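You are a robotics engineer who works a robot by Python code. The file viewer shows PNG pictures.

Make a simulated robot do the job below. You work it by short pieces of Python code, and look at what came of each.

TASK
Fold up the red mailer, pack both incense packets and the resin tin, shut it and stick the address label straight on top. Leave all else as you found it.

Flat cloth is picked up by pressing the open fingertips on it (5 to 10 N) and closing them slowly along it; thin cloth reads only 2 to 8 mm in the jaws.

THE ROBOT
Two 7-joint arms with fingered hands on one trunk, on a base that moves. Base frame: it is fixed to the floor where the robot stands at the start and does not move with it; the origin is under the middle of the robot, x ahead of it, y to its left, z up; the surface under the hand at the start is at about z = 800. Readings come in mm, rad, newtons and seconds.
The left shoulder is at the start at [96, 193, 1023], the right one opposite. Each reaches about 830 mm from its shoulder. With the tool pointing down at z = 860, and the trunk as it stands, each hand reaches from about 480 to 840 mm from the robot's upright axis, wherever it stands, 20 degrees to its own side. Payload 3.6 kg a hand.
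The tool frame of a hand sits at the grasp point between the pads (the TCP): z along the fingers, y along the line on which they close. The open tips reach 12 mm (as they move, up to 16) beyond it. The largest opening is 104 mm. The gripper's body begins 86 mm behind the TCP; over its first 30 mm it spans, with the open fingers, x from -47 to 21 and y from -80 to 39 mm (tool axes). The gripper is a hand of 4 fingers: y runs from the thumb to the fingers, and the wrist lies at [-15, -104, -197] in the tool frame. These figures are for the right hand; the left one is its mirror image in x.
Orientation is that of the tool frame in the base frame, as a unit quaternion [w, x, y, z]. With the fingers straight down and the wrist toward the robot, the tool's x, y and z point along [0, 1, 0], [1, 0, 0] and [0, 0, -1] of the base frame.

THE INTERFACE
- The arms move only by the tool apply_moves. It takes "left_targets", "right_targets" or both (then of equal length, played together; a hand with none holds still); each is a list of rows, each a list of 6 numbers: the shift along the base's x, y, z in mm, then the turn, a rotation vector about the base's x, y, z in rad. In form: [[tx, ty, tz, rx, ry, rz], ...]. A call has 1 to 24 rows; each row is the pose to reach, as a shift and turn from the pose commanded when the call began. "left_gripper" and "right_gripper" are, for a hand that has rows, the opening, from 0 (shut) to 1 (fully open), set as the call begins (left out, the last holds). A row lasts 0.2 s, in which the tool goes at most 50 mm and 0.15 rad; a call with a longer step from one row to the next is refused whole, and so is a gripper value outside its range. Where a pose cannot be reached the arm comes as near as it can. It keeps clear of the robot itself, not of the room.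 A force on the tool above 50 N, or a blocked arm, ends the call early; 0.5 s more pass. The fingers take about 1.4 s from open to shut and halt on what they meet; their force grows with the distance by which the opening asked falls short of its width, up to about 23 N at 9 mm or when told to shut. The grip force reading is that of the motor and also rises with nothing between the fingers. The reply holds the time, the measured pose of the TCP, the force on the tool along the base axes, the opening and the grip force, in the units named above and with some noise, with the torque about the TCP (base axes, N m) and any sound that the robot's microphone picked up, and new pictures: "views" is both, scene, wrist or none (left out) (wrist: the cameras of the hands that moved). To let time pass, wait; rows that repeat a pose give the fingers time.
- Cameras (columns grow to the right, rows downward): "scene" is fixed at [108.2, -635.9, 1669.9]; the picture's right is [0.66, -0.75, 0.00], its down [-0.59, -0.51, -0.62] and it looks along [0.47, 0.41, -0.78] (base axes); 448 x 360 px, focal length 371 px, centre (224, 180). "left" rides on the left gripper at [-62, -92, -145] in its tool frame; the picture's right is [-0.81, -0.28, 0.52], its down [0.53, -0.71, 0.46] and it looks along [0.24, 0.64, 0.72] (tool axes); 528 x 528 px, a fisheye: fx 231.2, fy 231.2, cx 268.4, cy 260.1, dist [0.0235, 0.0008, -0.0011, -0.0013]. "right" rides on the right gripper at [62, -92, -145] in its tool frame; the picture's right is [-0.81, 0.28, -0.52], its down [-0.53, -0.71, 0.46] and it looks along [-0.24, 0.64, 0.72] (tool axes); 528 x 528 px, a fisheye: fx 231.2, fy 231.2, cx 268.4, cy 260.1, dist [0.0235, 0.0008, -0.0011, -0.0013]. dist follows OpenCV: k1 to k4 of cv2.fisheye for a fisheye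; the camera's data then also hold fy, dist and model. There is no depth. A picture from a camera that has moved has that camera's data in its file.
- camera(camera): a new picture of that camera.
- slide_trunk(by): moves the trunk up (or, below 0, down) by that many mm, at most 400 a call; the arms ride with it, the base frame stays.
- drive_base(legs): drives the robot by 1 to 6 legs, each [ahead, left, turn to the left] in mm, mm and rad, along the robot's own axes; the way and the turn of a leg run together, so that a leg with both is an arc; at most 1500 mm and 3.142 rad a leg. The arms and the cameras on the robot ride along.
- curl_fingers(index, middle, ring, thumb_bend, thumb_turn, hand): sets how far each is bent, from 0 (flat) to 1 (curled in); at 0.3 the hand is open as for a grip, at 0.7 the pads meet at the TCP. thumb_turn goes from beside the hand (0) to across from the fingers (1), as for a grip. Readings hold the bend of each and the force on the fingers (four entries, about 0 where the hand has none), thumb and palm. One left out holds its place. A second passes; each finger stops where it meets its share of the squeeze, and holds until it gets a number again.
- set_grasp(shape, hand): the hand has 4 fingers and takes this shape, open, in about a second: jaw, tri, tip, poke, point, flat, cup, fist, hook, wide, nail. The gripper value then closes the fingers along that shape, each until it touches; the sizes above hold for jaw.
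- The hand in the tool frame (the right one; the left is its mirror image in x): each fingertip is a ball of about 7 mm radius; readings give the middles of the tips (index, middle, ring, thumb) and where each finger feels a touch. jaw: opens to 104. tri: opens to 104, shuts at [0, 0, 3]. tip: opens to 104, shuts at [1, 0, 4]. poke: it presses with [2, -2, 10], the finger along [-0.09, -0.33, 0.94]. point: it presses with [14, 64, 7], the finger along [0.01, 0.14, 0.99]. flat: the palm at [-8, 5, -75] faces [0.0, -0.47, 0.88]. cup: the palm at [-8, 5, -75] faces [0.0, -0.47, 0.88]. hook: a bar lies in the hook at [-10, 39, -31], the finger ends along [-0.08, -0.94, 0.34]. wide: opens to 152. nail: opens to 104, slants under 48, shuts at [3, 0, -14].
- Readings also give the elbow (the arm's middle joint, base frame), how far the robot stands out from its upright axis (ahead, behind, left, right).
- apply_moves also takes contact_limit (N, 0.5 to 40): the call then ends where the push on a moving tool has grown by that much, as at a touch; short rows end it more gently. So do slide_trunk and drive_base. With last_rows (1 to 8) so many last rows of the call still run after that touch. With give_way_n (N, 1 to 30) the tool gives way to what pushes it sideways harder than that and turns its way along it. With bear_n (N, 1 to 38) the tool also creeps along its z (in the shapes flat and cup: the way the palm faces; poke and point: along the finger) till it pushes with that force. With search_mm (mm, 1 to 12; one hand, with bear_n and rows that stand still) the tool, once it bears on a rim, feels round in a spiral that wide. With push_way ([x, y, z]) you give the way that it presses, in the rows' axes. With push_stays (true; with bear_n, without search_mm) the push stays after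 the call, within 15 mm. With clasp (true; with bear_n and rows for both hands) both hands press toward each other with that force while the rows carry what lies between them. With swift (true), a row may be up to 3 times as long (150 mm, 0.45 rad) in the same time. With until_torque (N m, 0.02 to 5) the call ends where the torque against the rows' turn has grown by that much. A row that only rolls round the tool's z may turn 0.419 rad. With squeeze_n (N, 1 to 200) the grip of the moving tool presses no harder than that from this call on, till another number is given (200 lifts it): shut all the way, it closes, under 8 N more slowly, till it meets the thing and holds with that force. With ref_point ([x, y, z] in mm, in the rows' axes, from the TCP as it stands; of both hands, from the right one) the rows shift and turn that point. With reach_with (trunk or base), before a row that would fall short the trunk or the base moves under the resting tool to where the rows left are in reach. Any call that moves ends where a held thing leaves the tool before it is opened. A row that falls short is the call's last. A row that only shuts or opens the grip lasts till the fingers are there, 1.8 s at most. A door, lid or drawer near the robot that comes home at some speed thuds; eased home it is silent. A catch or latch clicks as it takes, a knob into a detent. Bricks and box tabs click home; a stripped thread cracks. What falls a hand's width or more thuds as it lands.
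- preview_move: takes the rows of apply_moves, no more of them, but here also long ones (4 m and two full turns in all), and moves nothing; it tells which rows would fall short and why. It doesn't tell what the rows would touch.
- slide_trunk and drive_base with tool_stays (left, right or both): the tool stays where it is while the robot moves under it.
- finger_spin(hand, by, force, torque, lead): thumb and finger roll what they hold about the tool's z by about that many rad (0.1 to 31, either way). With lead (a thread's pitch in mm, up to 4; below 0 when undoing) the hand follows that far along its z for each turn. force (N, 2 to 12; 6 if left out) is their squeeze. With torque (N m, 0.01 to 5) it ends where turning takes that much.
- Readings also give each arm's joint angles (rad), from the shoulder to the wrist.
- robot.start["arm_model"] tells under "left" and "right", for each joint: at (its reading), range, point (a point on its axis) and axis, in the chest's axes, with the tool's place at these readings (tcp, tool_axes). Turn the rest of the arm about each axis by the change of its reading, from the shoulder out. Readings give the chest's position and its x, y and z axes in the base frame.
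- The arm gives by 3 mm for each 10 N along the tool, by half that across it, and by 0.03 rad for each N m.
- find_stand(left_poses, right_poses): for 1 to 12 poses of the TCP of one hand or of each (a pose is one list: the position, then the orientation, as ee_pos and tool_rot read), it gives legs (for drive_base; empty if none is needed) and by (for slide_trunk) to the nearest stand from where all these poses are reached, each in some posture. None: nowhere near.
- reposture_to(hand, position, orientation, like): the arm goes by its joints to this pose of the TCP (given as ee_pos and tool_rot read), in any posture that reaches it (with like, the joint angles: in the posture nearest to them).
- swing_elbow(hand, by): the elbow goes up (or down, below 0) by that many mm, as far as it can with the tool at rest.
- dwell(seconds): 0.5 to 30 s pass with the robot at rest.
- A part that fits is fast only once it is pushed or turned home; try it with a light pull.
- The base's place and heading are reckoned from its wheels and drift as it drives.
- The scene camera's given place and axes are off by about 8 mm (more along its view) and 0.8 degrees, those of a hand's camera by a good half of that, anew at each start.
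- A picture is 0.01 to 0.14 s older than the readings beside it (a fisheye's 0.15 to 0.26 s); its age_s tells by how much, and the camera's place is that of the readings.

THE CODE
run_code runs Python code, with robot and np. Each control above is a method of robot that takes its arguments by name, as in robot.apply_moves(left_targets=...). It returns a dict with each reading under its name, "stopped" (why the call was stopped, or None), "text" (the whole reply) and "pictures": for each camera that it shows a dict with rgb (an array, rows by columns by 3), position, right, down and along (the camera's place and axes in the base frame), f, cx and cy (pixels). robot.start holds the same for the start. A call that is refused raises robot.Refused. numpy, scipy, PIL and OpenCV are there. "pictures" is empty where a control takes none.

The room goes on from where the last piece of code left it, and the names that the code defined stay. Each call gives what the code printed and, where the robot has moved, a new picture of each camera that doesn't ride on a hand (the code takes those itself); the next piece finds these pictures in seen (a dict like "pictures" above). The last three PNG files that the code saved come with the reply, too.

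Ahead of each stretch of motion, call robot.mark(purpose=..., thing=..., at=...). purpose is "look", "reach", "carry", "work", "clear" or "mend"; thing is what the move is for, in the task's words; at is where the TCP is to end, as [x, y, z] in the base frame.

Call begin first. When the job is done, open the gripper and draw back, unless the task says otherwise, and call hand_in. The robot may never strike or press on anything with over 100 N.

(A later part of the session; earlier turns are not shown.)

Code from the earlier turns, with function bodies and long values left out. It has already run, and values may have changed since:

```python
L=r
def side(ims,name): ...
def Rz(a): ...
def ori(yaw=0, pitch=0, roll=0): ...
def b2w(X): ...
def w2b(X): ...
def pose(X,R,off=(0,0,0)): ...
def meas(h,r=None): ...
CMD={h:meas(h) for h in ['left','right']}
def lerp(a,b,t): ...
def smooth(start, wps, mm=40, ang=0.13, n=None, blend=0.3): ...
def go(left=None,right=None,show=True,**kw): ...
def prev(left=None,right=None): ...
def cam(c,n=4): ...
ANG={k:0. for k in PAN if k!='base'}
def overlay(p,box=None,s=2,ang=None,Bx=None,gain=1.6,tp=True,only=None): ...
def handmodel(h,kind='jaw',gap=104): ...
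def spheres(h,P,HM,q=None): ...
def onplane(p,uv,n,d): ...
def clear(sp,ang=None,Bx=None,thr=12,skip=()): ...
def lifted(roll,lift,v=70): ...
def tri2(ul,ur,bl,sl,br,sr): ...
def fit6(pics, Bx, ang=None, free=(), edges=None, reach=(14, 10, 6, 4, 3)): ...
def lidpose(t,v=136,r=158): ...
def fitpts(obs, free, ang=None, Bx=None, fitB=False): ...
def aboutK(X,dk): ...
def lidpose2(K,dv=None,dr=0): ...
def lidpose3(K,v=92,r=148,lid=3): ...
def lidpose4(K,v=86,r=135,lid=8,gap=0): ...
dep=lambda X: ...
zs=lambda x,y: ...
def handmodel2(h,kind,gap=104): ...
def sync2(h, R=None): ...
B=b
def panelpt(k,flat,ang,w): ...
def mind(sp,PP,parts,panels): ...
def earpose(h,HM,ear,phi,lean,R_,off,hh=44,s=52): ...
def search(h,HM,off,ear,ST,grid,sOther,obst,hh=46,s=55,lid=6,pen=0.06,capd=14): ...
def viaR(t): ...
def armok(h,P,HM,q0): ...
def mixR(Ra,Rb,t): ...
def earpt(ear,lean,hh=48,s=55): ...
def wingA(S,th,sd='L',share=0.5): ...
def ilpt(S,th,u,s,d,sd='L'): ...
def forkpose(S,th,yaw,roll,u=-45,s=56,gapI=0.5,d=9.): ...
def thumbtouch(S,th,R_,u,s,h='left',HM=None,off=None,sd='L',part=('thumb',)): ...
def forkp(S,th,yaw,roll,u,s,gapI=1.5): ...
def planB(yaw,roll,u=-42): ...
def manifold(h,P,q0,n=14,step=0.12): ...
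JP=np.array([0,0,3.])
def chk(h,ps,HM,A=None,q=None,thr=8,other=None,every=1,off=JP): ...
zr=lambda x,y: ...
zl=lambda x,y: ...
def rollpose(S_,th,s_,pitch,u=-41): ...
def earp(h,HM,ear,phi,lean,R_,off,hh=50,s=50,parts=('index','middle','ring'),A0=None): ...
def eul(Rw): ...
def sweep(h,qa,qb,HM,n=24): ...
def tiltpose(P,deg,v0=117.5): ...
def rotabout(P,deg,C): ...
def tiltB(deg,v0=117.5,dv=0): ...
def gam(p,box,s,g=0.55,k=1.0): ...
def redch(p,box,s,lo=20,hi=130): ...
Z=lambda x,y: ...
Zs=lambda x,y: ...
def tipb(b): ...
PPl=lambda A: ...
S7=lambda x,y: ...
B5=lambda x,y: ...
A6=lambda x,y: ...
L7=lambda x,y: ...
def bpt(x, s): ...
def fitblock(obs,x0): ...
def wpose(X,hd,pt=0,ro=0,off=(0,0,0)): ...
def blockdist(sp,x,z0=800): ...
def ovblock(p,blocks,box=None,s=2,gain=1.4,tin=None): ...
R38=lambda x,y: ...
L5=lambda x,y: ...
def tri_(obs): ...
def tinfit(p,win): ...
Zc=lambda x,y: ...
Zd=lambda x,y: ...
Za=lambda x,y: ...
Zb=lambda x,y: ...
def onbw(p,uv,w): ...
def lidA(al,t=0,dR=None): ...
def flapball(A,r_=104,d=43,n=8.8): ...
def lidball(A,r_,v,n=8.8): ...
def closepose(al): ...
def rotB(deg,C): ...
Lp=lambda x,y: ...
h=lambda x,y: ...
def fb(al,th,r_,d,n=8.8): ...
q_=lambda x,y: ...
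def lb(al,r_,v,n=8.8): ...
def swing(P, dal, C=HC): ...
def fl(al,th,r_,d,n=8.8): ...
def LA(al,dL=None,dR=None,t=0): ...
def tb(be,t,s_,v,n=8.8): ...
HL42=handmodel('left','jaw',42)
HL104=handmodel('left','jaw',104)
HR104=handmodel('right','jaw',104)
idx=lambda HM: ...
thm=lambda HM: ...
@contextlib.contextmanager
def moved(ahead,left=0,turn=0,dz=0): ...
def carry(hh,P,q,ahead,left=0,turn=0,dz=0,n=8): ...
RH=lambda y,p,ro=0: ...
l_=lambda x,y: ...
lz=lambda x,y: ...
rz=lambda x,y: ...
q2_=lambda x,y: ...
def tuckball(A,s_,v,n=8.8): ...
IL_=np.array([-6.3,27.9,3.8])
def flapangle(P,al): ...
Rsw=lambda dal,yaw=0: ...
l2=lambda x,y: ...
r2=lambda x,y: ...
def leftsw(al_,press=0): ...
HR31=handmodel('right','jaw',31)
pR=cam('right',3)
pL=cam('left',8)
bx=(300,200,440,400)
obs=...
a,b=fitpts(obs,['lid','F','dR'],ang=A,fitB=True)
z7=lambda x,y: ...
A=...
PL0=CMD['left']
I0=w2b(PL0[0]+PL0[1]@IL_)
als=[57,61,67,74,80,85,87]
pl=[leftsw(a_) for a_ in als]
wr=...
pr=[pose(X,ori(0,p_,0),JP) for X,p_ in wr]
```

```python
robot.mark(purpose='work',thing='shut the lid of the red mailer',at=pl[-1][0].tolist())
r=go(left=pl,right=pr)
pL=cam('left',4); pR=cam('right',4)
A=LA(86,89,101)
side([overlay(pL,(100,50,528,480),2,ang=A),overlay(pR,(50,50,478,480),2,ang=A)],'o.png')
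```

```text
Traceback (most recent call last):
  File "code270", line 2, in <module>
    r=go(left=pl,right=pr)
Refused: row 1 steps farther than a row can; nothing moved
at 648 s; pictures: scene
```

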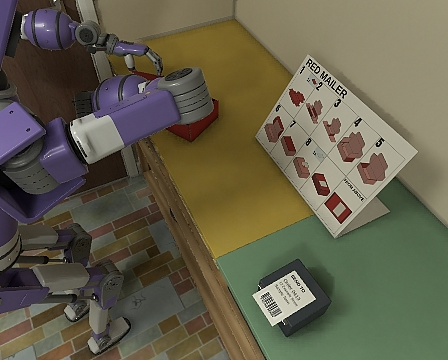

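```python
pr=[lerp(CMD['right'],pr[0],0.5)]+pr; pl=[leftsw(56)]+pl
pr[1]=pose((-171,12,123),ori(0,7,0),JP)
r=go(left=pl,right=pr)
pL=cam('left',4); pR=cam('right',4)
A=LA(86,89,101)
side([overlay(pL,(100,50,528,480),2,ang=A),overlay(pR,(50,50,478,480),2,ang=A)],'o.png')
```

```text
t=650.0 stopped=None
 left: box=[ -6.3 114.3  84.4] err=[-0.9 -0.1 -0.2] rerr=0.002 F=[-0.1  0.2  1.4] T=[-0.05, -0.02, 0.0] gap=40.2 ff=[0.6, 1.3, 0.0, 0.1, 0.1, 0.1]
   tips=[[0.9, 88.4, 84.3], [16.0, 94.6, 86.1], [30.7, 102.2, 87.9], [-20.6, 138.6, 74.8]] q=[1.79, 1.03, -1.41, 1.79, 1.61, -0.7, -0.23] elb=[-243.  461.  286.]
 right: box=[-131.2    6.7  144.2] err=[ 1.  -1.3 -2.8] rerr=0.004 F=[-0.1 -0.2 -1. ] T=[0.01, 0.02, 0.02] gap=32.0 ff=[0.0, 0.0, 0.0, 0.0, 0.0, 0.0]
   tips=[[-108.2, 13.3, 141.6], [-108.1, -4.4, 142.0], [-108.6, -21.2, 145.6], [-154.4, 6.8, 140.5]] q=[2.38, 0.42, -1.84, 2.25, 0.97, -1.38, 1.77] elb=[-272. -285.  410.]
 | left_touch: [[-10.2, 27.5, 11.4], [9.6, 26.2, 11.5], -, -]
at 650 s; pictures: scene, o.png
```

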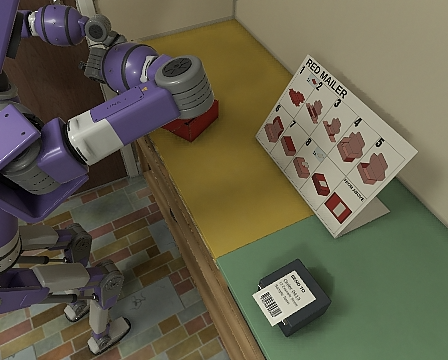

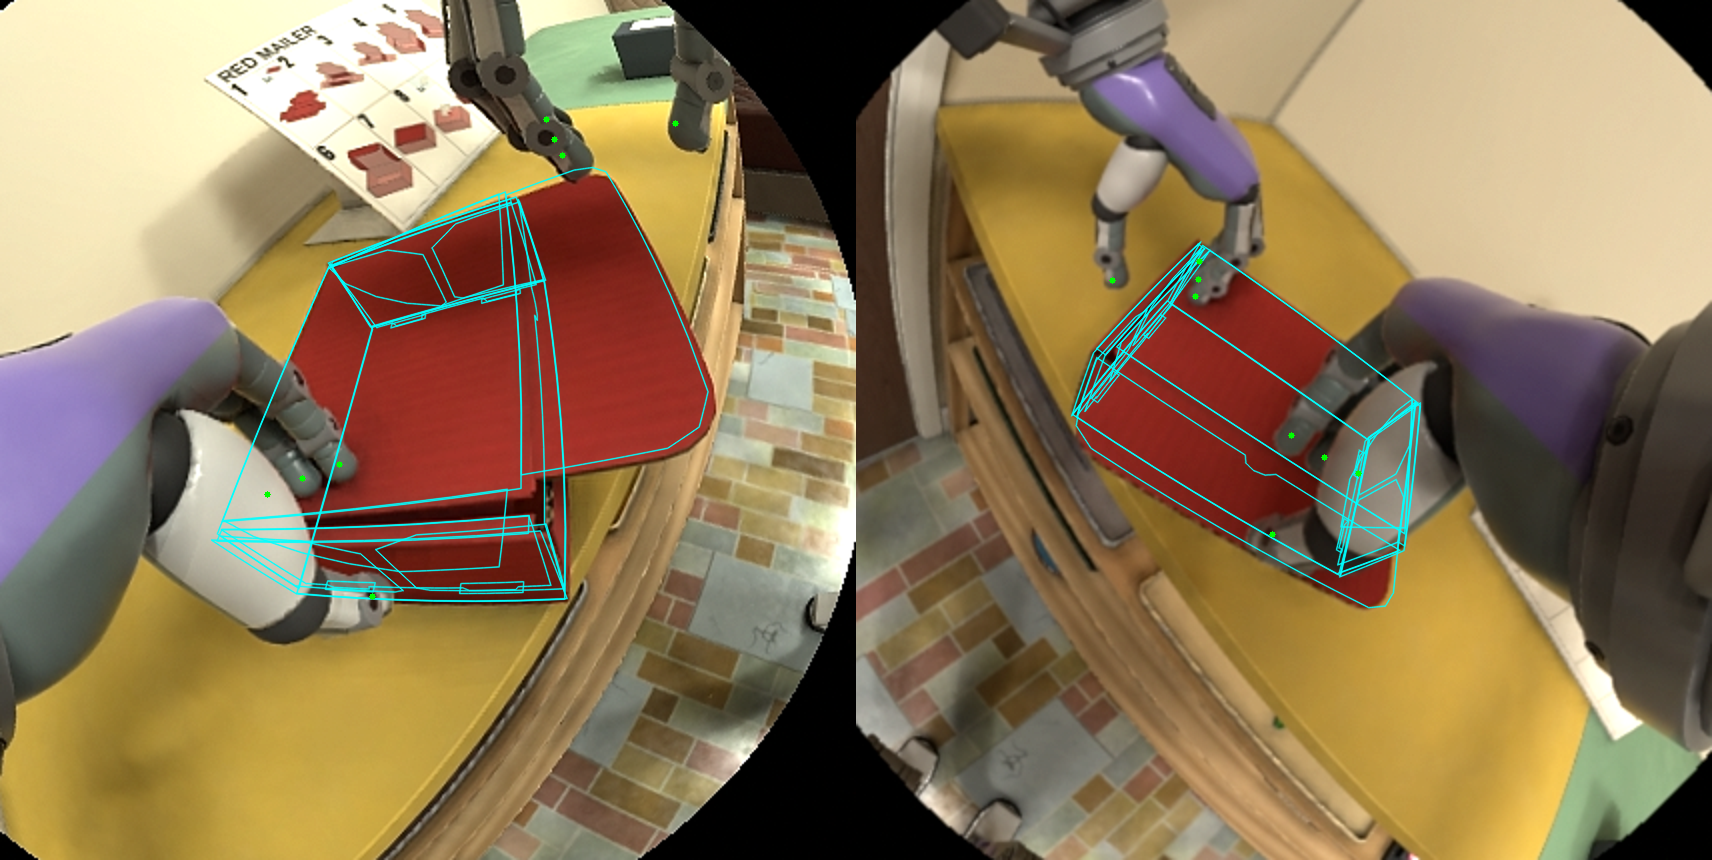

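```python
pL=cam('left',8); pR=cam('right',8)
b1=(320,260,420,360); b2=(140,150,260,310)
side([gam(pL,b1,9,0.5),gam(pR,b2,7,0.55)],'o.png')
```

```text
at 650 s; pictures: o.png
```

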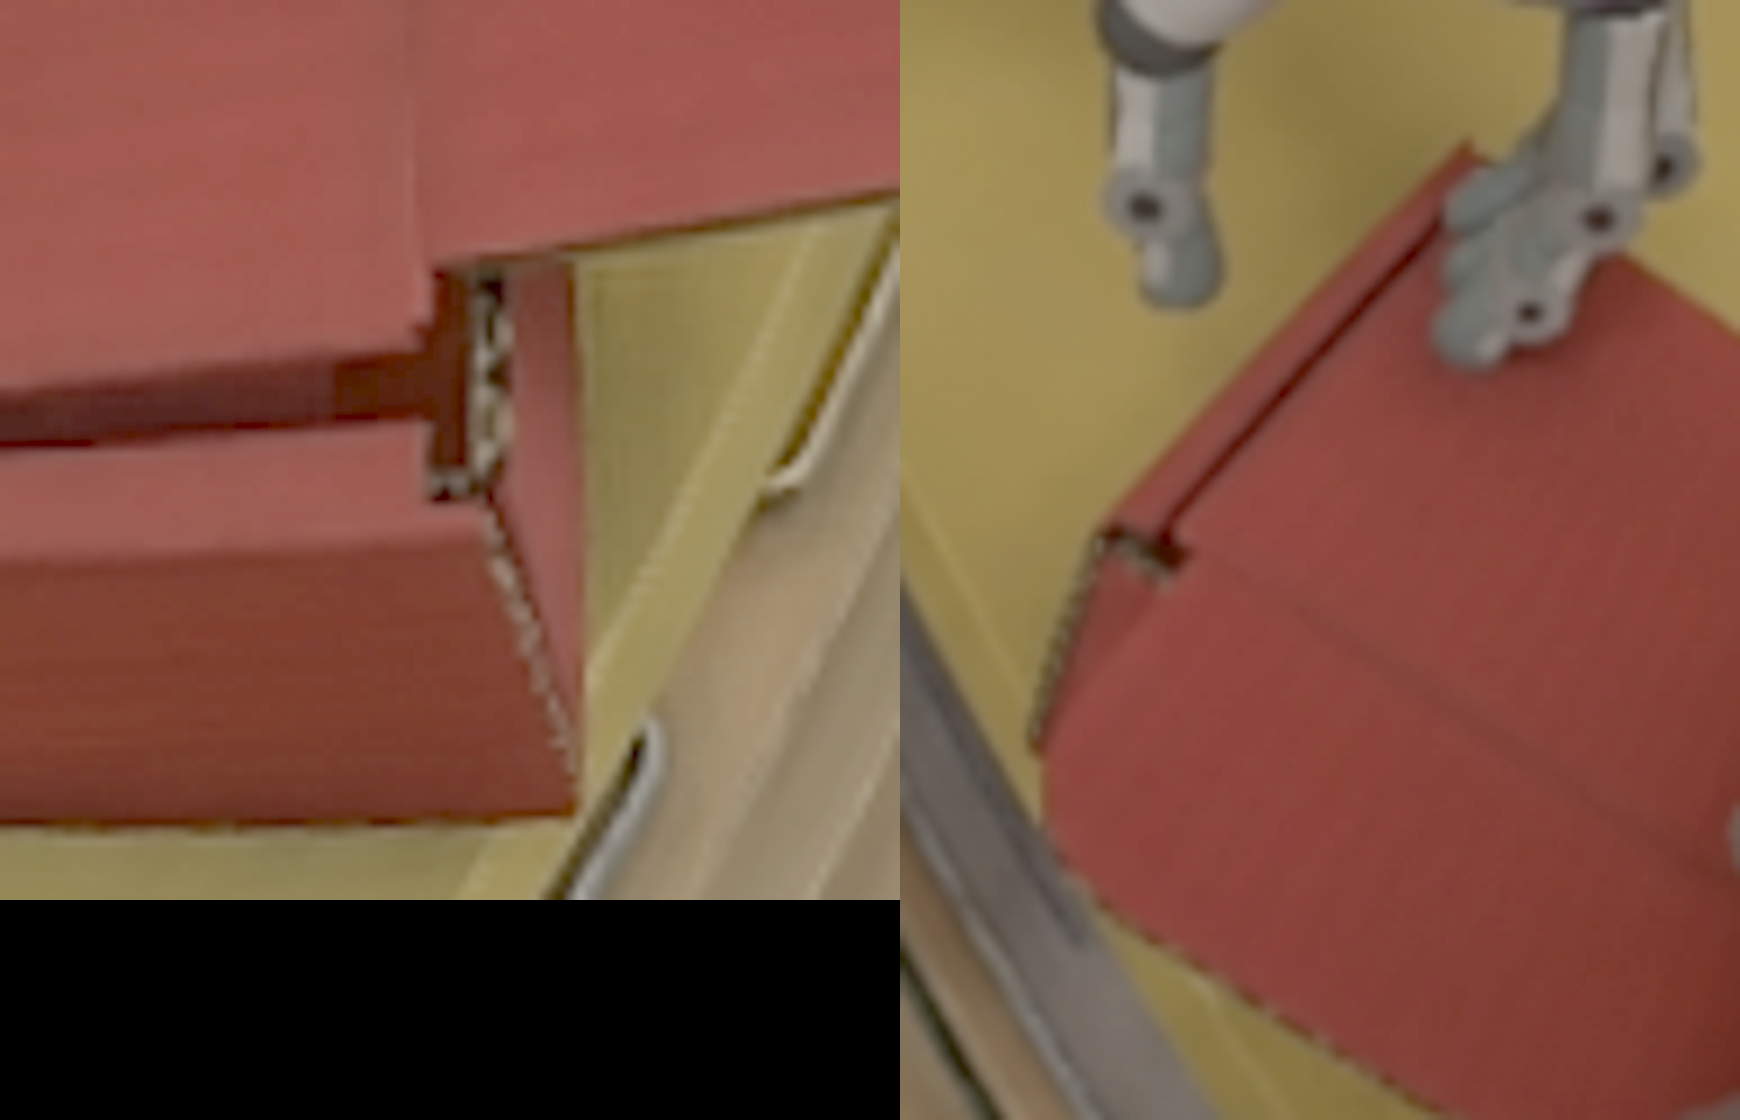

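```python
za=lambda x,y:np.array([x/9+320-0.44,y/9+260-0.44]); zb=lambda x,y:np.array([(x-900)/7+140-0.43,y/7+150-0.43])
print('lid corner',tri_([(pL,za(418,350)),(pR,zb(1172,535))]))
print('tuck root',tri_([(pL,za(437,268)),(pR,zb(1192,552))]))
print('F top L',tri_([(pL,za(487,482)),(pR,zb(1112,545))]))
print('bottom FL',tri_([(pL,za(580,810)),(pR,zb(1032,745))]))
print('side top outer front',tri_([(pL,za(485,520)),(pR,zb(1098,532))]))
for w in (72,): print('F top',onbw(pL,za(490,300),w),onbw(pL,za(490,440),w))
print('back L top',onbw(pR,zb(1468,140),74),'hinge',onbw(pR,zb(1740,335),75),onbw(pL,l2(330,263),75),onbw(pL,l2(290,355),75))
for w in (80,84,88): print('tuck edge',w,onbw(pL,l2(690,315),w),onbw(pR,zb(1300,1025),w),onbw(pL,l2(640,225),w))
print('crease',onbw(pR,zb(1600,795),80),onbw(pL,za(405,50),80))
```

```text
lid corner (array([-73.5, 106.5,  77.7]), np.float64(1.5))
tuck root (array([-75.5, 101.5,  80.1]), np.float64(1.1))
F top L (array([-77.5, 114.4,  71.9]), np.float64(1.6))
bottom FL (array([-76.1, 117. ,   3. ]), np.float64(1.6))
side top outer front (array([-77.5, 117.6,  72.5]), np.float64(1.8))
F top [-78.3 100.2  72. ] [-78.3 111.7  72. ]
back L top [ 73.7 117.8  74. ] hinge [70.3 41.2 75. ] [  68.2 -106.5   75. ] [68.  -4.9 75. ]
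tuck edge 80 [-141.    41.4   80. ] [-133.8   48.6   80. ] [-138.6  -28.6   80. ]
tuck edge 84 [-139.7   45.8   84. ] [-135.9   49.    84. ] [-137.4  -22.    84. ]
tuck edge 88 [-138.5   50.2   88. ] [-137.9   49.3   88. ] [-136.2  -15.4   88. ]
crease [-69.5  24.2  80. ] [-73.6  82.2  80. ]
at 650 s; pictures: none, as the robot has not moved
```

```python
B[:3]=b2w((-2.2,0.5,0)); ANG.update(K=92,F=88.5,lid=86,dL=89,dR=101)
print(lb(88,0,0,0),lb(88,144,0,0),tb(2,0,63.5,0,0))
TR_=np.array([0,-60,2.]); IL104=np.array([-6,59,3.])
# (beta, t, s, n, pitch)
TK=[(2,0,54,8.8,8),(1,6,54,8,9),(1,16,53.5,7,12),(1.3,28,53,6,17),(2,42,52,5.5,21),(3.3,54,51,5.5,24),(5,65,50,5.5,25),(8,75,49,5.5,25),(12,83,48,5.5,22),(17,89,47.5,5.5,18),(22,94,47,5.5,15),(27,99,47,5.5,12),(28,104,47,5.5,12),(24.5,101,47,5.5,13),(21,97,47,5.5,15)]
tk=[pose(tb(be,t,s_,0,n),ori(0,p_,0),TR_) for be,t,s_,n,p_ in TK]
HOLD=pose((62.5,27,83.5),ori(-70,3,-13),IL104)
qh=chk('left',smooth(CMD['left'],[HOLD]),HL104,LA(88,89,101),thr=10,every=30,off=IL104)
spH=spheres('left',HOLD,HL104,qh)
print(clear(spH,LA(62,89,101,100),thr=10))
chk('right',tk,HR104,[LA(90-be,89,101,t) for be,t,s_,n,p_ in TK],thr=12,off=TR_,other=spH)
```

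```text
[71.9872  0.     73.1561] [-71.925    0.      78.1817] [-135.3864    0.       80.3978]
  2 [63. 27. 84.] e 0 [ 1.9  0.7 -1.4  1.2  2.  -1.1 -0.6] h138 w191 index-K:5 index-lid:0 middle-K:-1 middle-lid:-1 
index-K:5 index-lid:-5 middle-K:-1 middle-lid:-1
  0 [-126.    0.   89.] e 0 [ 2.3  0.4 -1.9  2.1  0.7 -1.3  1.7]  thumb-tuck:-1 60
  1 [-126.   -0.   79.] e 0 [ 2.2  0.4 -2.   2.1  0.7 -1.3  1.8]  middle-lid:12 thumb-tuck:-2 60
  2 [-125.    0.   69.] e 0 [ 2.2  0.4 -2.   2.1  0.6 -1.3  1.8]  index-lid:8 middle-lid:7 ring-lid:11 thumb-tuck:-3 59
  3 [-122.   -0.   58.] e 0 [ 2.2  0.4 -2.   2.1  0.4 -1.3  1.9]  index-lid:7 middle-lid:6 ring-lid:10 thumb-tuck:-4 58
  4 [-115.   -0.   49.] e 0 [ 2.2  0.4 -2.   2.1  0.3 -1.4  1.9]  index-lid:5 middle-lid:4 ring-lid:9 thumb-tuck:-4 54
  5 [-108.   -0.   45.] e 0 [ 2.1  0.4 -2.1  2.1  0.2 -1.4  2. ]  index-lid:6 middle-lid:5 ring-lid:9 thumb-tuck:-4 50
  6 [-101.    0.   45.] e 0 [ 2.1  0.4 -2.1  2.1  0.2 -1.4  2. ]  index-lid:6 middle-lid:5 ring-lid:9 thumb-tuck:-4 44
  7 [-95.   0.  50.] e 0 [ 2.1  0.4 -2.1  2.1  0.2 -1.4  2. ]  index-lid:8 middle-lid:8 ring-lid:12 thumb-F:10 thumb-tuck:-4 40
  8 [-90.  -0.  60.] e 0 [ 2.2  0.4 -2.   2.   0.3 -1.3  1.9]  index-lid:9 middle-lid:8 thumb-F:4 thumb-tuck:-4 35
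  9 [-86.  -0.  72.] e 0 [ 2.2  0.4 -2.   2.   0.5 -1.3  1.8]  index-lid:10 middle-lid:10 thumb-F:3 thumb-lid:11 thumb-tuck:-4 thenar-lid:9 thenar-tuck:9 30
  10 [-81.  -0.  84.] e 0 [ 2.3  0.4 -2.   2.   0.6 -1.2  1.8]  thumb-F:8 thumb-lid:8 thumb-tuck:-4 thenar-lid:7 thenar-tuck:6 27
  11 [-76.  -0.  96.] e 0 [ 2.3  0.4 -2.   1.9  0.7 -1.2  1.7]  thumb-lid:6 thumb-tuck:-4 thenar-lid:4 thenar-tuck:4 26
  12 [-72.  -0.  96.] e 0 [ 2.3  0.4 -2.   1.9  0.7 -1.2  1.7]  thumb-lid:3 thumb-tuck:-4 thenar-lid:1 thenar-tuck:1 24
  13 [-75.  -0.  88.] e 0 [ 2.3  0.4 -2.   1.9  0.7 -1.2  1.7]  thumb-F:11 thumb-lid:3 thumb-tuck:-4 thenar-lid:2 thenar-tuck:1 23
  14 [-79.  -0.  80.] e 0 [ 2.2  0.4 -2.   2.   0.6 -1.2  1.8]  index-lid:12 middle-lid:12 thumb-F:5 thumb-lid:5 thumb-tuck:-4 thenar-lid:4 thenar-tuck:3 25
at 650 s; pictures: none, as the robot has not moved
```

```python
T0=pose(tb(2,0,54,0,8.0),ori(0,8,0),TR_)
ps=smooth(CMD['right'],[pose((-85,2,132),ori(0,6,0)),(T0[0]+[0,0,14],T0[1]),T0],mm=16,n=7)
robot.mark(purpose='reach',thing='tuck flap of the red mailer',at=T0[0].tolist())
r=go(right=ps,right_gripper=1.0)
HUP=pose((62.5,27,89),ori(-70,3,-13),IL104)
P0=CMD['left']
ps=smooth(P0,[(P0[0]+[0,0,18],P0[1]),pose((55,40,103),ori(-69,3,-12),IL104),HUP],mm=16,n=7)
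chk('left',ps,[handmodel('left','jaw',g) for g in np.linspace(42,104,len(ps))],LA(86,89,101),thr=8,off=IL104,other=spheres('right',meas('right'),HR104,np.array(L['right_joint angles'])))
robot.mark(purpose='reach',thing='hinge edge of the red mailer',at=HUP[0].tolist())
r=go(left=ps,left_gripper=1.0)
pL=cam('left',4); pR=cam('right',4)
A=LA(88,89,101)
side([overlay(pL,(100,50,528,480),2,ang=A),overlay(pR,(50,50,478,480),2,ang=A)],'o.png')
```

```text
t=651.9 stopped=None
 left: box=[ -4.3 114.1  83. ] err=[-1.2  0.2 -1.6] rerr=0.002 F=[0.6 1.  1. ] T=[0.0, -0.04, 0.03] gap=40.2 ff=[0.1, 0.7, 0.0, 0.1, 0.0, 0.0]
   tips=[[3.2, 85.9, 84.0], [18.6, 94.6, 82.8], [32.7, 102.0, 86.5], [-18.7, 138.5, 73.4]] q=[1.79, 1.03, -1.43, 1.79, 1.61, -0.69, -0.23] elb=[-237.  460.  290.]
 right: box=[-66.9  -1.2  95.6] err=[-0.4 -1.2 -2.8] rerr=0.003 F=[-0.2 -0.3  0.3] T=[0.02, 0.04, 0.02] gap=94.8 ff=[0.0, 0.0, 0.1, 0.0, 0.7, 0.0]
   tips=[[-9.4, 5.0, 100.3], [-8.6, -11.9, 99.6], [-8.0, -29.6, 102.7], [-125.5, -1.2, 86.3]] q=[2.24, 0.4, -1.94, 2.06, 0.71, -1.26, 1.74] elb=[-257. -283.  374.]
 | left_touch: [-, [15.5, 26.8, 12.1], -, -]
 | right_touch: [-, -, -, [-0.2, -59.8, 8.1]]
  0 [ 20.  59. 103.] e 0 [ 1.8  1.  -1.4  1.8  1.6 -0.7 -0.2] h109 w143  66
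  1 [ 27.  56. 108.] e 0 [ 1.8  1.  -1.4  1.7  1.7 -0.8 -0.3] h108 w147  61
  2 [ 35.  51. 107.] e 0 [ 1.8  0.9 -1.4  1.6  1.8 -0.9 -0.4] h109 w155  57
  3 [ 44.  46. 105.] e 0 [ 1.9  0.9 -1.4  1.5  1.9 -0.9 -0.5] h114 w165  56
  4 [ 52.  40. 102.] e 0 [ 1.9  0.8 -1.4  1.4  1.9 -1.  -0.5] h123 w176  57
  5 [58. 34. 96.] e 0 [ 1.9  0.7 -1.4  1.3  1.9 -1.1 -0.6] h132 w186  58
  6 [63. 27. 89.] e 0 [ 1.9  0.7 -1.4  1.2  2.  -1.1 -0.6] h138 w190 index-lid:6 middle-K:3 middle-lid:3 59
t=654.1 stopped=None
 left: box=[45.  85.4 86. ] err=[-2.8  0.9 -1.6] rerr=0.006 F=[-1.  -0.1  0.3] T=[0.0, 0.07, 0.0] gap=103.0 ff=[0.0, 0.0, 0.0, 0.0, 0.1, 0.0]
   tips=[[58.5, 30.4, 86.1], [74.5, 32.6, 82.0], [89.3, 39.6, 81.5], [24.0, 141.7, 81.8]] q=[1.84, 0.68, -1.34, 1.2, 1.94, -1.09, -0.62] elb=[-181.  374.  276.]
 right: box=[-67.   -1.1  95.8] err=[-0.5 -1.1 -2.6] rerr=0.003 F=[-0.4 -0.4  1. ] T=[-0.01, 0.03, 0.03] gap=92.2 ff=[0.1, 0.0, 0.0, 0.1, 0.6, 0.0]
   tips=[[-9.5, 5.1, 100.4], [-8.7, -11.8, 99.7], [-8.0, -29.5, 102.8], [-121.3, 0.8, 86.5]] q=[2.24, 0.4, -1.94, 2.06, 0.72, -1.26, 1.74] elb=[-258. -284.  373.]
 | right_touch: [-, -, -, [4.1, -61.3, 9.6]]
at 659 s; pictures: scene, o.png
```

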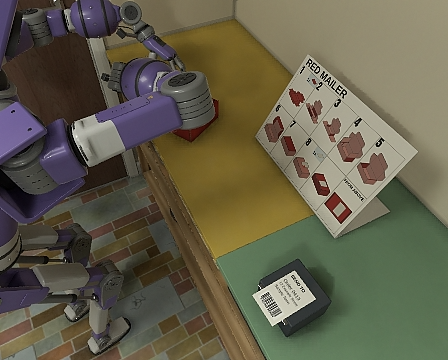

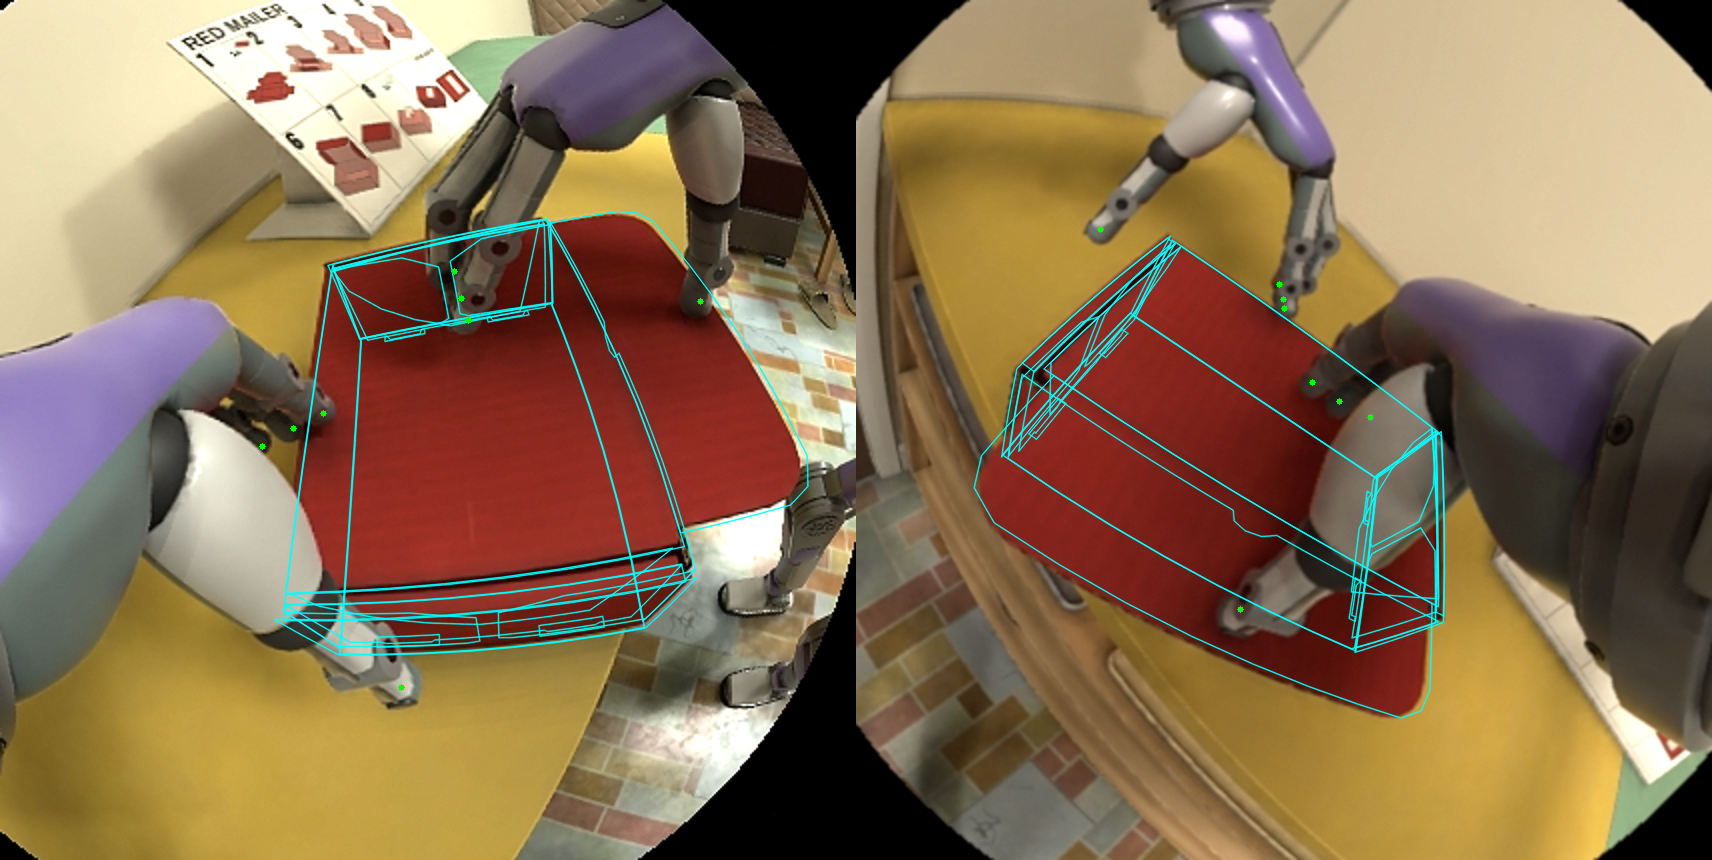

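```python
HP=pose((65,27,87.5),ori(-70,3,-13),IL104)
robot.mark(purpose='work',thing='hold down the red mailer',at=HP[0].tolist())
r=go(left=[HP]*4,bear_n=7,push_stays=True,push_way=[0,0,-1])
```

```text
t=660.6 stopped=None
 left: box=[49.1 84.4 81.8] err=[0. 0. 0.] rerr=0.000 F=[-0.3  1.9  6.6] T=[-0.3, -0.23, 0.04] gap=102.6 ff=[0.0, 5.9, 0.0, 0.0, 0.0, 0.0]
   tips=[[62.6, 29.4, 82.5], [78.0, 32.7, 79.8], [93.5, 38.6, 78.1], [28.0, 140.6, 76.9]] q=[1.82, 0.67, -1.33, 1.18, 1.94, -1.08, -0.64] elb=[-180.  368.  276.]
 right: box=[-67.3  -1.1  95.8] err=[-0.8 -1.1 -2.6] rerr=0.003 F=[ 0.1 -0.6  0.8] T=[0.01, 0.04, 0.01] gap=91.6 ff=[0.1, 0.1, 0.0, 0.1, 0.6, 0.1]
   tips=[[-9.8, 5.1, 100.4], [-9.0, -11.8, 99.7], [-8.3, -29.5, 102.8], [-120.3, 0.3, 87.1]] q=[2.24, 0.4, -1.94, 2.06, 0.71, -1.26, 1.74] elb=[-254. -282.  371.]
 | left_mean force: [-0.56, 1.12, 4.37]
 | left_still pressing with: 7
 | left_touch: [-, [7.0, 62.0, 11.3], -, -]
 | right_mean force: [0.08, -0.11, 0.44]
 | right_touch: [-, -, -, [3.8, -61.2, 8.9]]
at 661 s; pictures: scene
```

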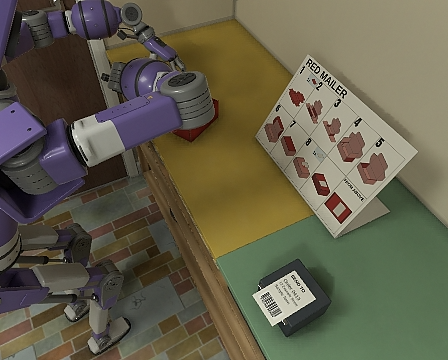

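```python
print(L['right_fingertips'],L['right_bend'])
TR_=np.array([0.5,-57,2.5])
def tkp(be,t,s_,n,p_,dw=2):
    X=tb(be,t,s_,0,n).copy(); X[2]+=dw; return pose(X,ori(0,p_,0),TR_)
TK1=[(1,6,51,8,9),(1,16,52,7,13),(1.3,28,52,6,18),(2,42,52,5.5,22),(3.3,54,51,5.5,25),(5,65,50,5.5,26)]
ps=[tkp(*k) for k in TK1]
robot.mark(purpose='work',thing='fold the tuck flap of the red mailer',at=ps[-1][0].tolist())
r=go(right=ps,contact_limit=16)
pL=cam('left',4); pR=cam('right',4)
A=LA(85,89,101,63)
side([overlay(pL,(200,100,528,430),2.6,ang=A),overlay(pR,(50,100,428,430),2.4,ang=A)],'o.png')
```

```text
[[6.3, 57.6, 3.3], [-10.6, 58.3, 4.1], [-28.3, 59.4, 1.2], [1.3, -53.7, 1.4]] [0.31, 0.3, 0.3, 0.38, 0.97]
t=663.5 stopped=None
 left: box=[48.8 84.3 81.7] err=[-0.2 -0.2 -0.1] rerr=0.006 F=[1.4 0.9 6. ] T=[-0.3, -0.23, 0.14] gap=103.1 ff=[0.1, 6.2, 0.0, 0.0, 0.0, 0.1]
   tips=[[62.6, 29.3, 82.7], [81.0, 30.3, 79.3], [93.4, 38.5, 78.4], [27.7, 140.4, 76.5]] q=[1.82, 0.68, -1.33, 1.19, 1.94, -1.07, -0.64] elb=[-182.  373.  274.]
 right: box=[-55.3   1.1  73.9] err=[-4.2  1.6 -0.5] rerr=0.013 F=[-3.1 -0.5  3.4] T=[-0.01, 0.21, 0.02] gap=92.8 ff=[0.0, 0.0, 0.1, 0.0, 4.7, 0.0]
   tips=[[-1.8, 7.2, 95.6], [-0.8, -9.7, 95.1], [-1.1, -27.4, 98.1], [-107.4, 1.6, 48.2]] q=[2.13, 0.36, -2.07, 2.11, 0.22, -1.41, 1.98] elb=[-249. -275.  334.]
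 | left_still pressing with: 7
 | left_touch: [-, [8.5, 63.8, 10.9], -, -]
 | right_touch: [-, -, -, [-0.5, -55.9, 6.6]]
at 668 s; pictures: scene, o.png
```

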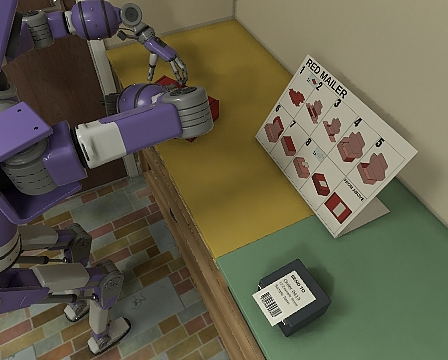

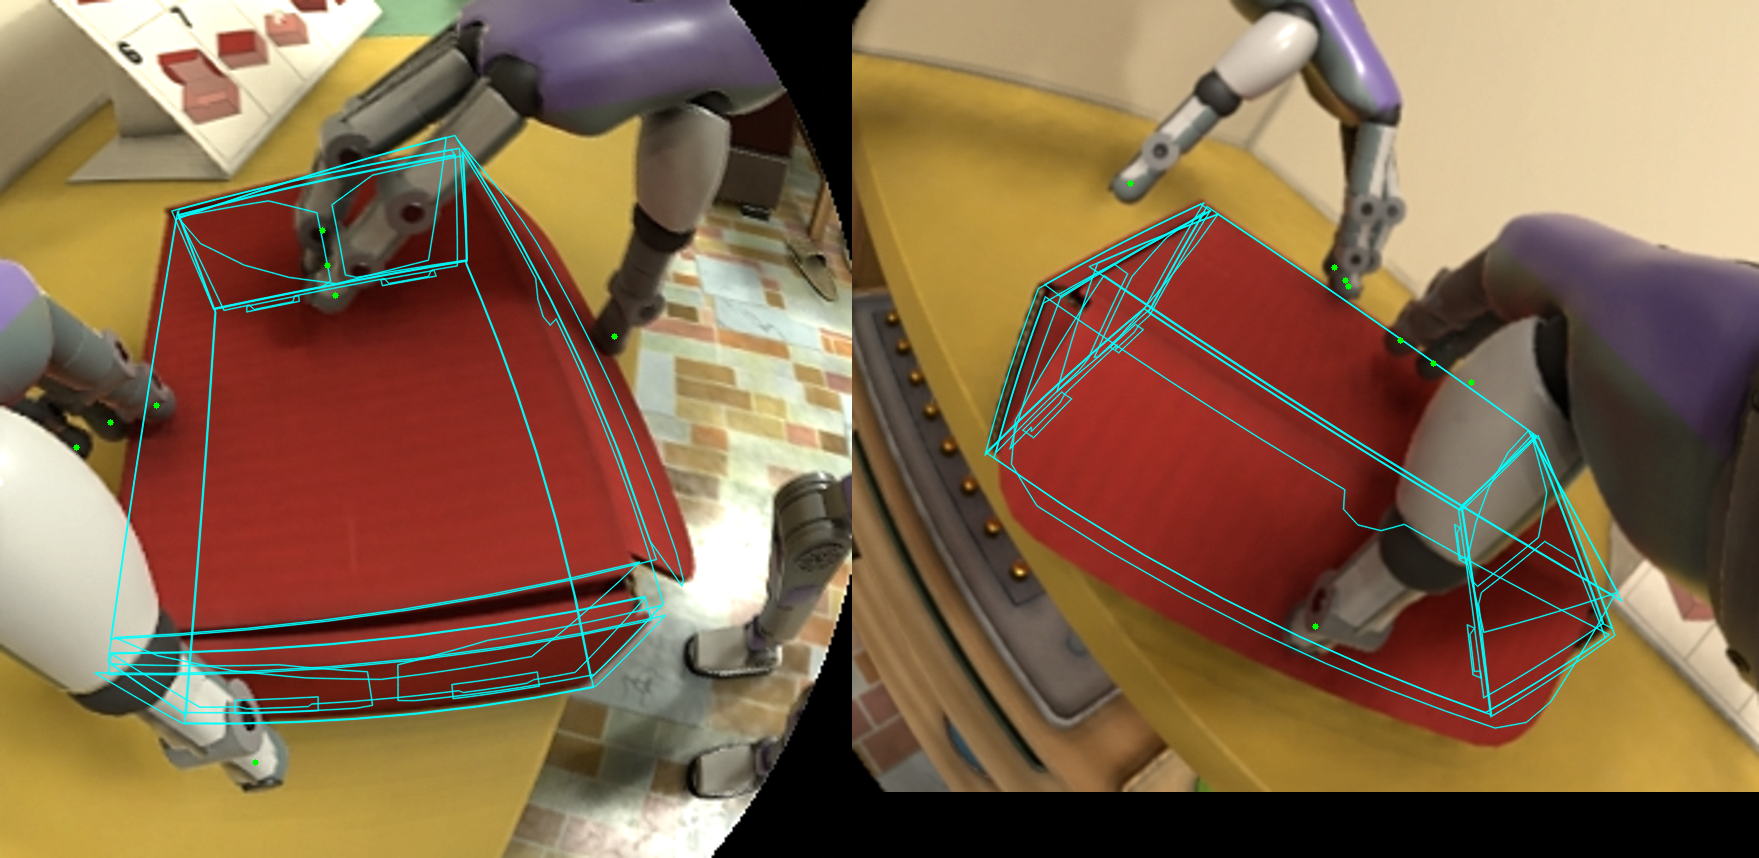

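```python
pL=cam('left',8); pR=cam('right',8)
b1=(400,270,490,370); b2=(90,190,190,340)
side([gam(pL,b1,10,0.5),gam(pR,b2,7,0.55)],'o.png')
```

```text
at 679 s; pictures: o.png
```

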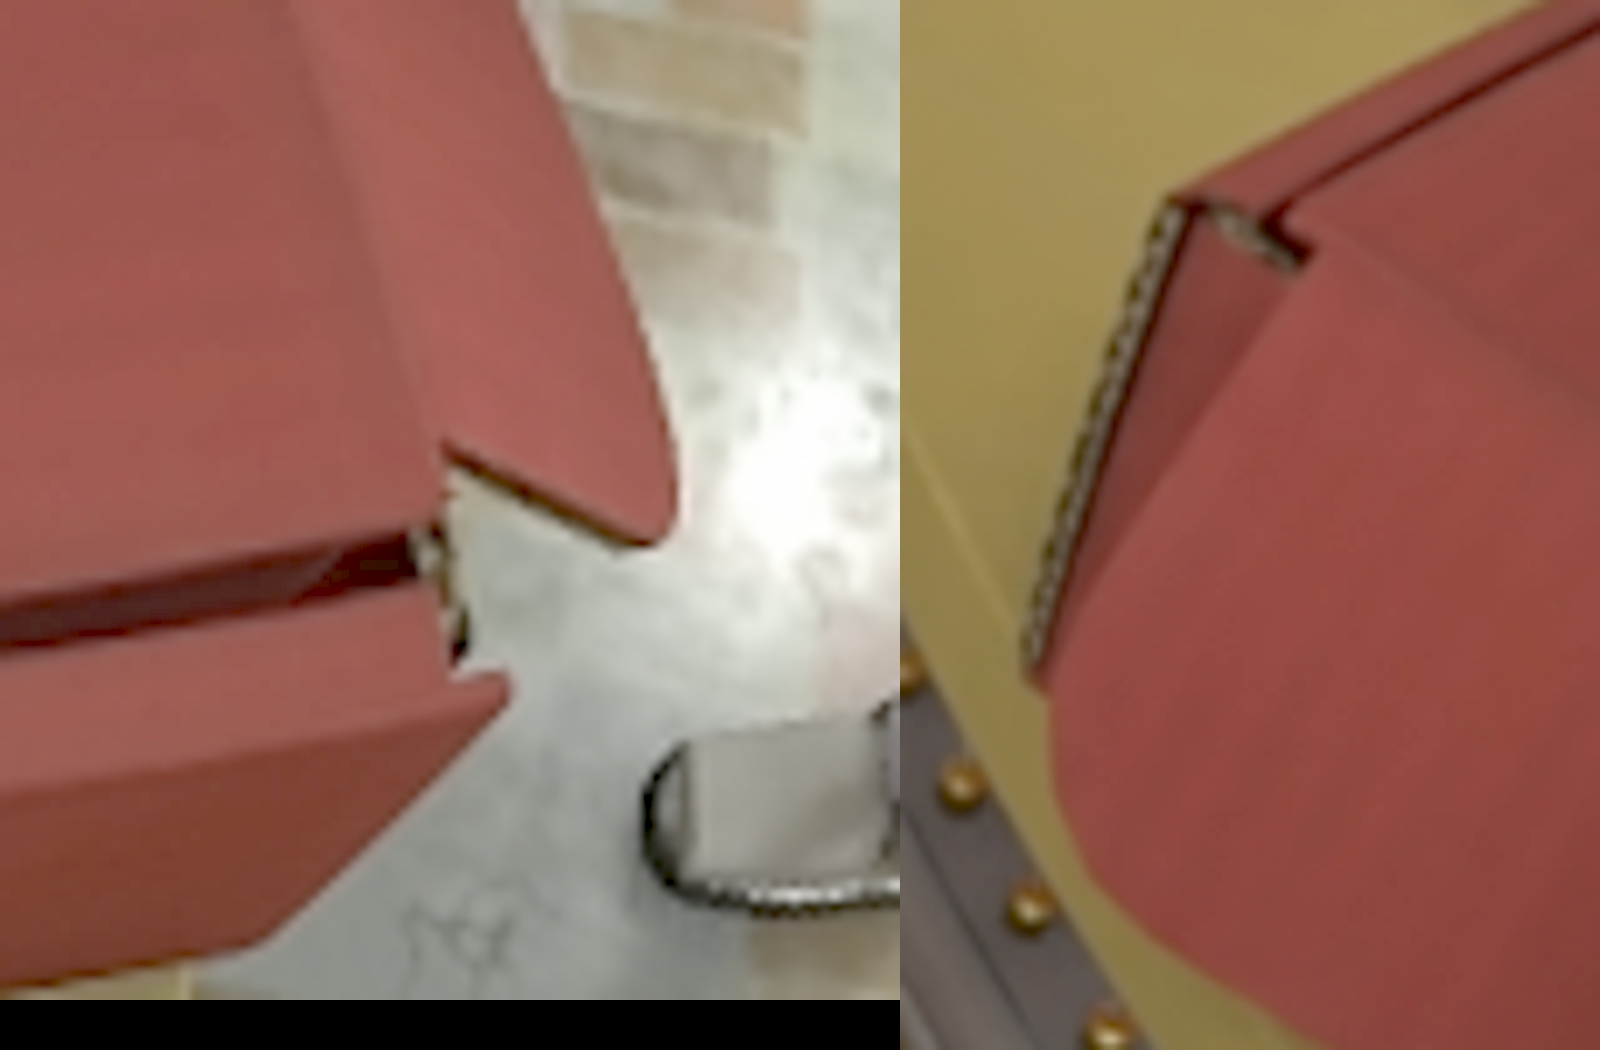

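```python
za=lambda x,y:np.array([x/10+400-0.45,y/10+270-0.45]); zb=lambda x,y:np.array([(x-900)/7+90-0.43,y/7+190-0.43])
print('lid corner',tri_([(pL,za(440,520)),(pR,zb(1272,218))]))
print('tuck root',tri_([(pL,za(443,440)),(pR,zb(1313,245))]))
print('F top L',tri_([(pL,za(458,640)),(pR,zb(1210,207))]))
print('side top outer front',tri_([(pL,za(508,680)),(pR,zb(1172,197))]))
print('bottom FL',tri_([(pL,za(262,945)),(pR,zb(1025,675))]))
print('tuck side end',tri_([(pL,za(640,535)),(pR,zb(1058,670))]))
print('F top',onbw(pL,za(428,545),71.5))
r=robot.camera('left'); print({k:r[k] for k in r if 'force' in k or 'ee_pos' in k})
```

```text
lid corner (array([-68.6, 107. ,  74.8]), np.float64(0.7))
tuck root (array([-70. , 101.7,  75.7]), np.float64(0.3))
F top L (array([-68.8, 114. ,  71.8]), np.float64(0.2))
side top outer front (array([-71.6, 117.3,  71.9]), np.float64(0.0))
bottom FL (array([-71.7, 116.8,   1.5]), np.float64(0.8))
tuck side end (array([-100.8,   99.8,   40. ]), np.float64(0.8))
F top [-68.5 106.9  71.5]
Traceback (most recent call last):
  File "code279", line 9, in <module>
    r=robot.camera('left'); print({k:r[k] for k in r if 'force' in k or 'ee_pos' in k})
TypeError: Robot.__getattr__.<locals>.call() takes 0 positional arguments but 1 was given
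at 679 s; pictures: none, as the robot has not moved
```

```python
B[:3]=b2w((3.5,0,0)); ANG.update(F=92)
def tkp(be,t,s_,p_,du=7.5,dw=0,n=6):
    X=tb(be,t,s_,0,n).copy()+[du,0,dw]; return pose(X,ori(0,p_,0),TR_)
TK2=[(1.5,59,47,28),(2,69,46.5,29),(2.5,78,46,30),(5,83,46,29),(9,88,46,27),(14,93,46,24)]
ps=[tkp(*k) for k in TK2]
print([w2b(P[0]+P[1]@TR_).round(0) for P in [CMD['right']]+ps])
spH=spheres('left',meas('left'),HL104,np.array(L['left_joint angles']))
HRt=handmodel('right','jaw',104); HRt['thumb'][:,1]+=np.linspace(1,5,len(HRt['thumb']))
chk('right',[(P[0]-Rz(B[3])@np.array([5,0,0]),P[1]) for P in ps],HRt,[LA(90-be,89,101,t) for be,t,s_,p_ in TK2],thr=12,off=TR_,other=spH)
r=go(right=ps,contact_limit=14)
pL=cam('left',3); pR=cam('right',3)
A=LA(76,89,101,93)
side([overlay(pL,(200,100,528,430),2.6,ang=A),overlay(pR,(50,100,428,430),2.4,ang=A)],'o.png')
```

```text
[array([-105.,    0.,   47.]), array([-95.,   0.,  41.]), array([-88.,   0.,  38.]), array([-82.,  -0.,  36.]), array([-79.,   0.,  42.]), array([-77.,  -0.,  52.]), array([-75.,  -0.,  64.])]
  0 [-100.   -0.   41.] e 0 [ 2.1  0.4 -2.1  2.1  0.1 -1.4  2. ]  index-lid:10 middle-lid:9 thumb-tuck:-6 46
  1 [-93.   0.  38.] e 0 [ 2.1  0.4 -2.1  2.1  0.1 -1.4  2. ]  index-lid:8 middle-lid:8 ring-lid:12 thumb-F:9 thumb-tuck:-7 41
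  2 [-87.  -0.  36.] e 0 [ 2.1  0.3 -2.1  2.   0.1 -1.4  2. ]  index-lid:8 middle-lid:8 ring-lid:12 thumb-F:2 thumb-tuck:-7 36
  3 [-84.   0.  42.] e 0 [ 2.1  0.3 -2.1  2.   0.1 -1.4  2. ]  index-lid:10 middle-lid:9 thumb-F:0 thumb-tuck:-7 34
  4 [-82.  -0.  52.] e 0 [ 2.1  0.4 -2.1  2.   0.2 -1.4  2. ]  thumb-F:-1 thumb-lid:11 thumb-tuck:-7 thenar-lid:11 thenar-tuck:11 33
  5 [-80.  -0.  64.] e 0 [ 2.2  0.4 -2.   2.   0.3 -1.3  1.9]  thumb-F:-3 thumb-lid:9 thumb-tuck:-7 thenar-lid:9 thenar-tuck:9 30
t=682.5 stopped=stopped in row 3 (right hand): the force on the tool changed by as much as was asked; the commanded pose now lies on the row's line, as far along as the tool got
 left: box=[47.5 85.  81.6] err=[ 2.   0.6 -0.2] rerr=0.014 F=[6.  0.3 6.7] T=[-0.35, -0.31, 0.29] gap=101.9 ff=[0.1, 10.0, 0.1, 0.0, 0.1, 0.0]
   tips=[[61.7, 30.2, 82.7], [78.3, 34.1, 80.2], [92.5, 39.7, 78.5], [25.9, 141.0, 76.3]] q=[1.82, 0.68, -1.33, 1.18, 1.94, -1.06, -0.63] elb=[-182.  369.  274.]
 right: box=[-48.    2.4  69.9] err=[0. 0. 0.] rerr=0.000 F=[-5.  -1.5  3.1] T=[-0.08, 0.33, 0.08] gap=92.0 ff=[0.0, 0.0, 0.0, 0.1, 6.5, 0.0]
   tips=[[4.8, 8.8, 93.1], [5.8, -8.1, 92.6], [5.6, -25.8, 95.6], [-100.7, 1.4, 41.8]] q=[2.1, 0.36, -2.07, 2.08, 0.17, -1.4, 1.97] elb=[-254. -276.  324.]
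 | left_still pressing with: 7
 | left_touch: [-, [10.0, 60.2, 11.1], -, -]
 | right_touch: [-, -, -, [-1.0, -56.0, 6.1]]
 | stopped in row 3 (right hand): the force on the tool changed by as much as was asked; the commanded pose now lies on the row's line, as far along as the tool got
at 686 s; pictures: scene, o.png
```

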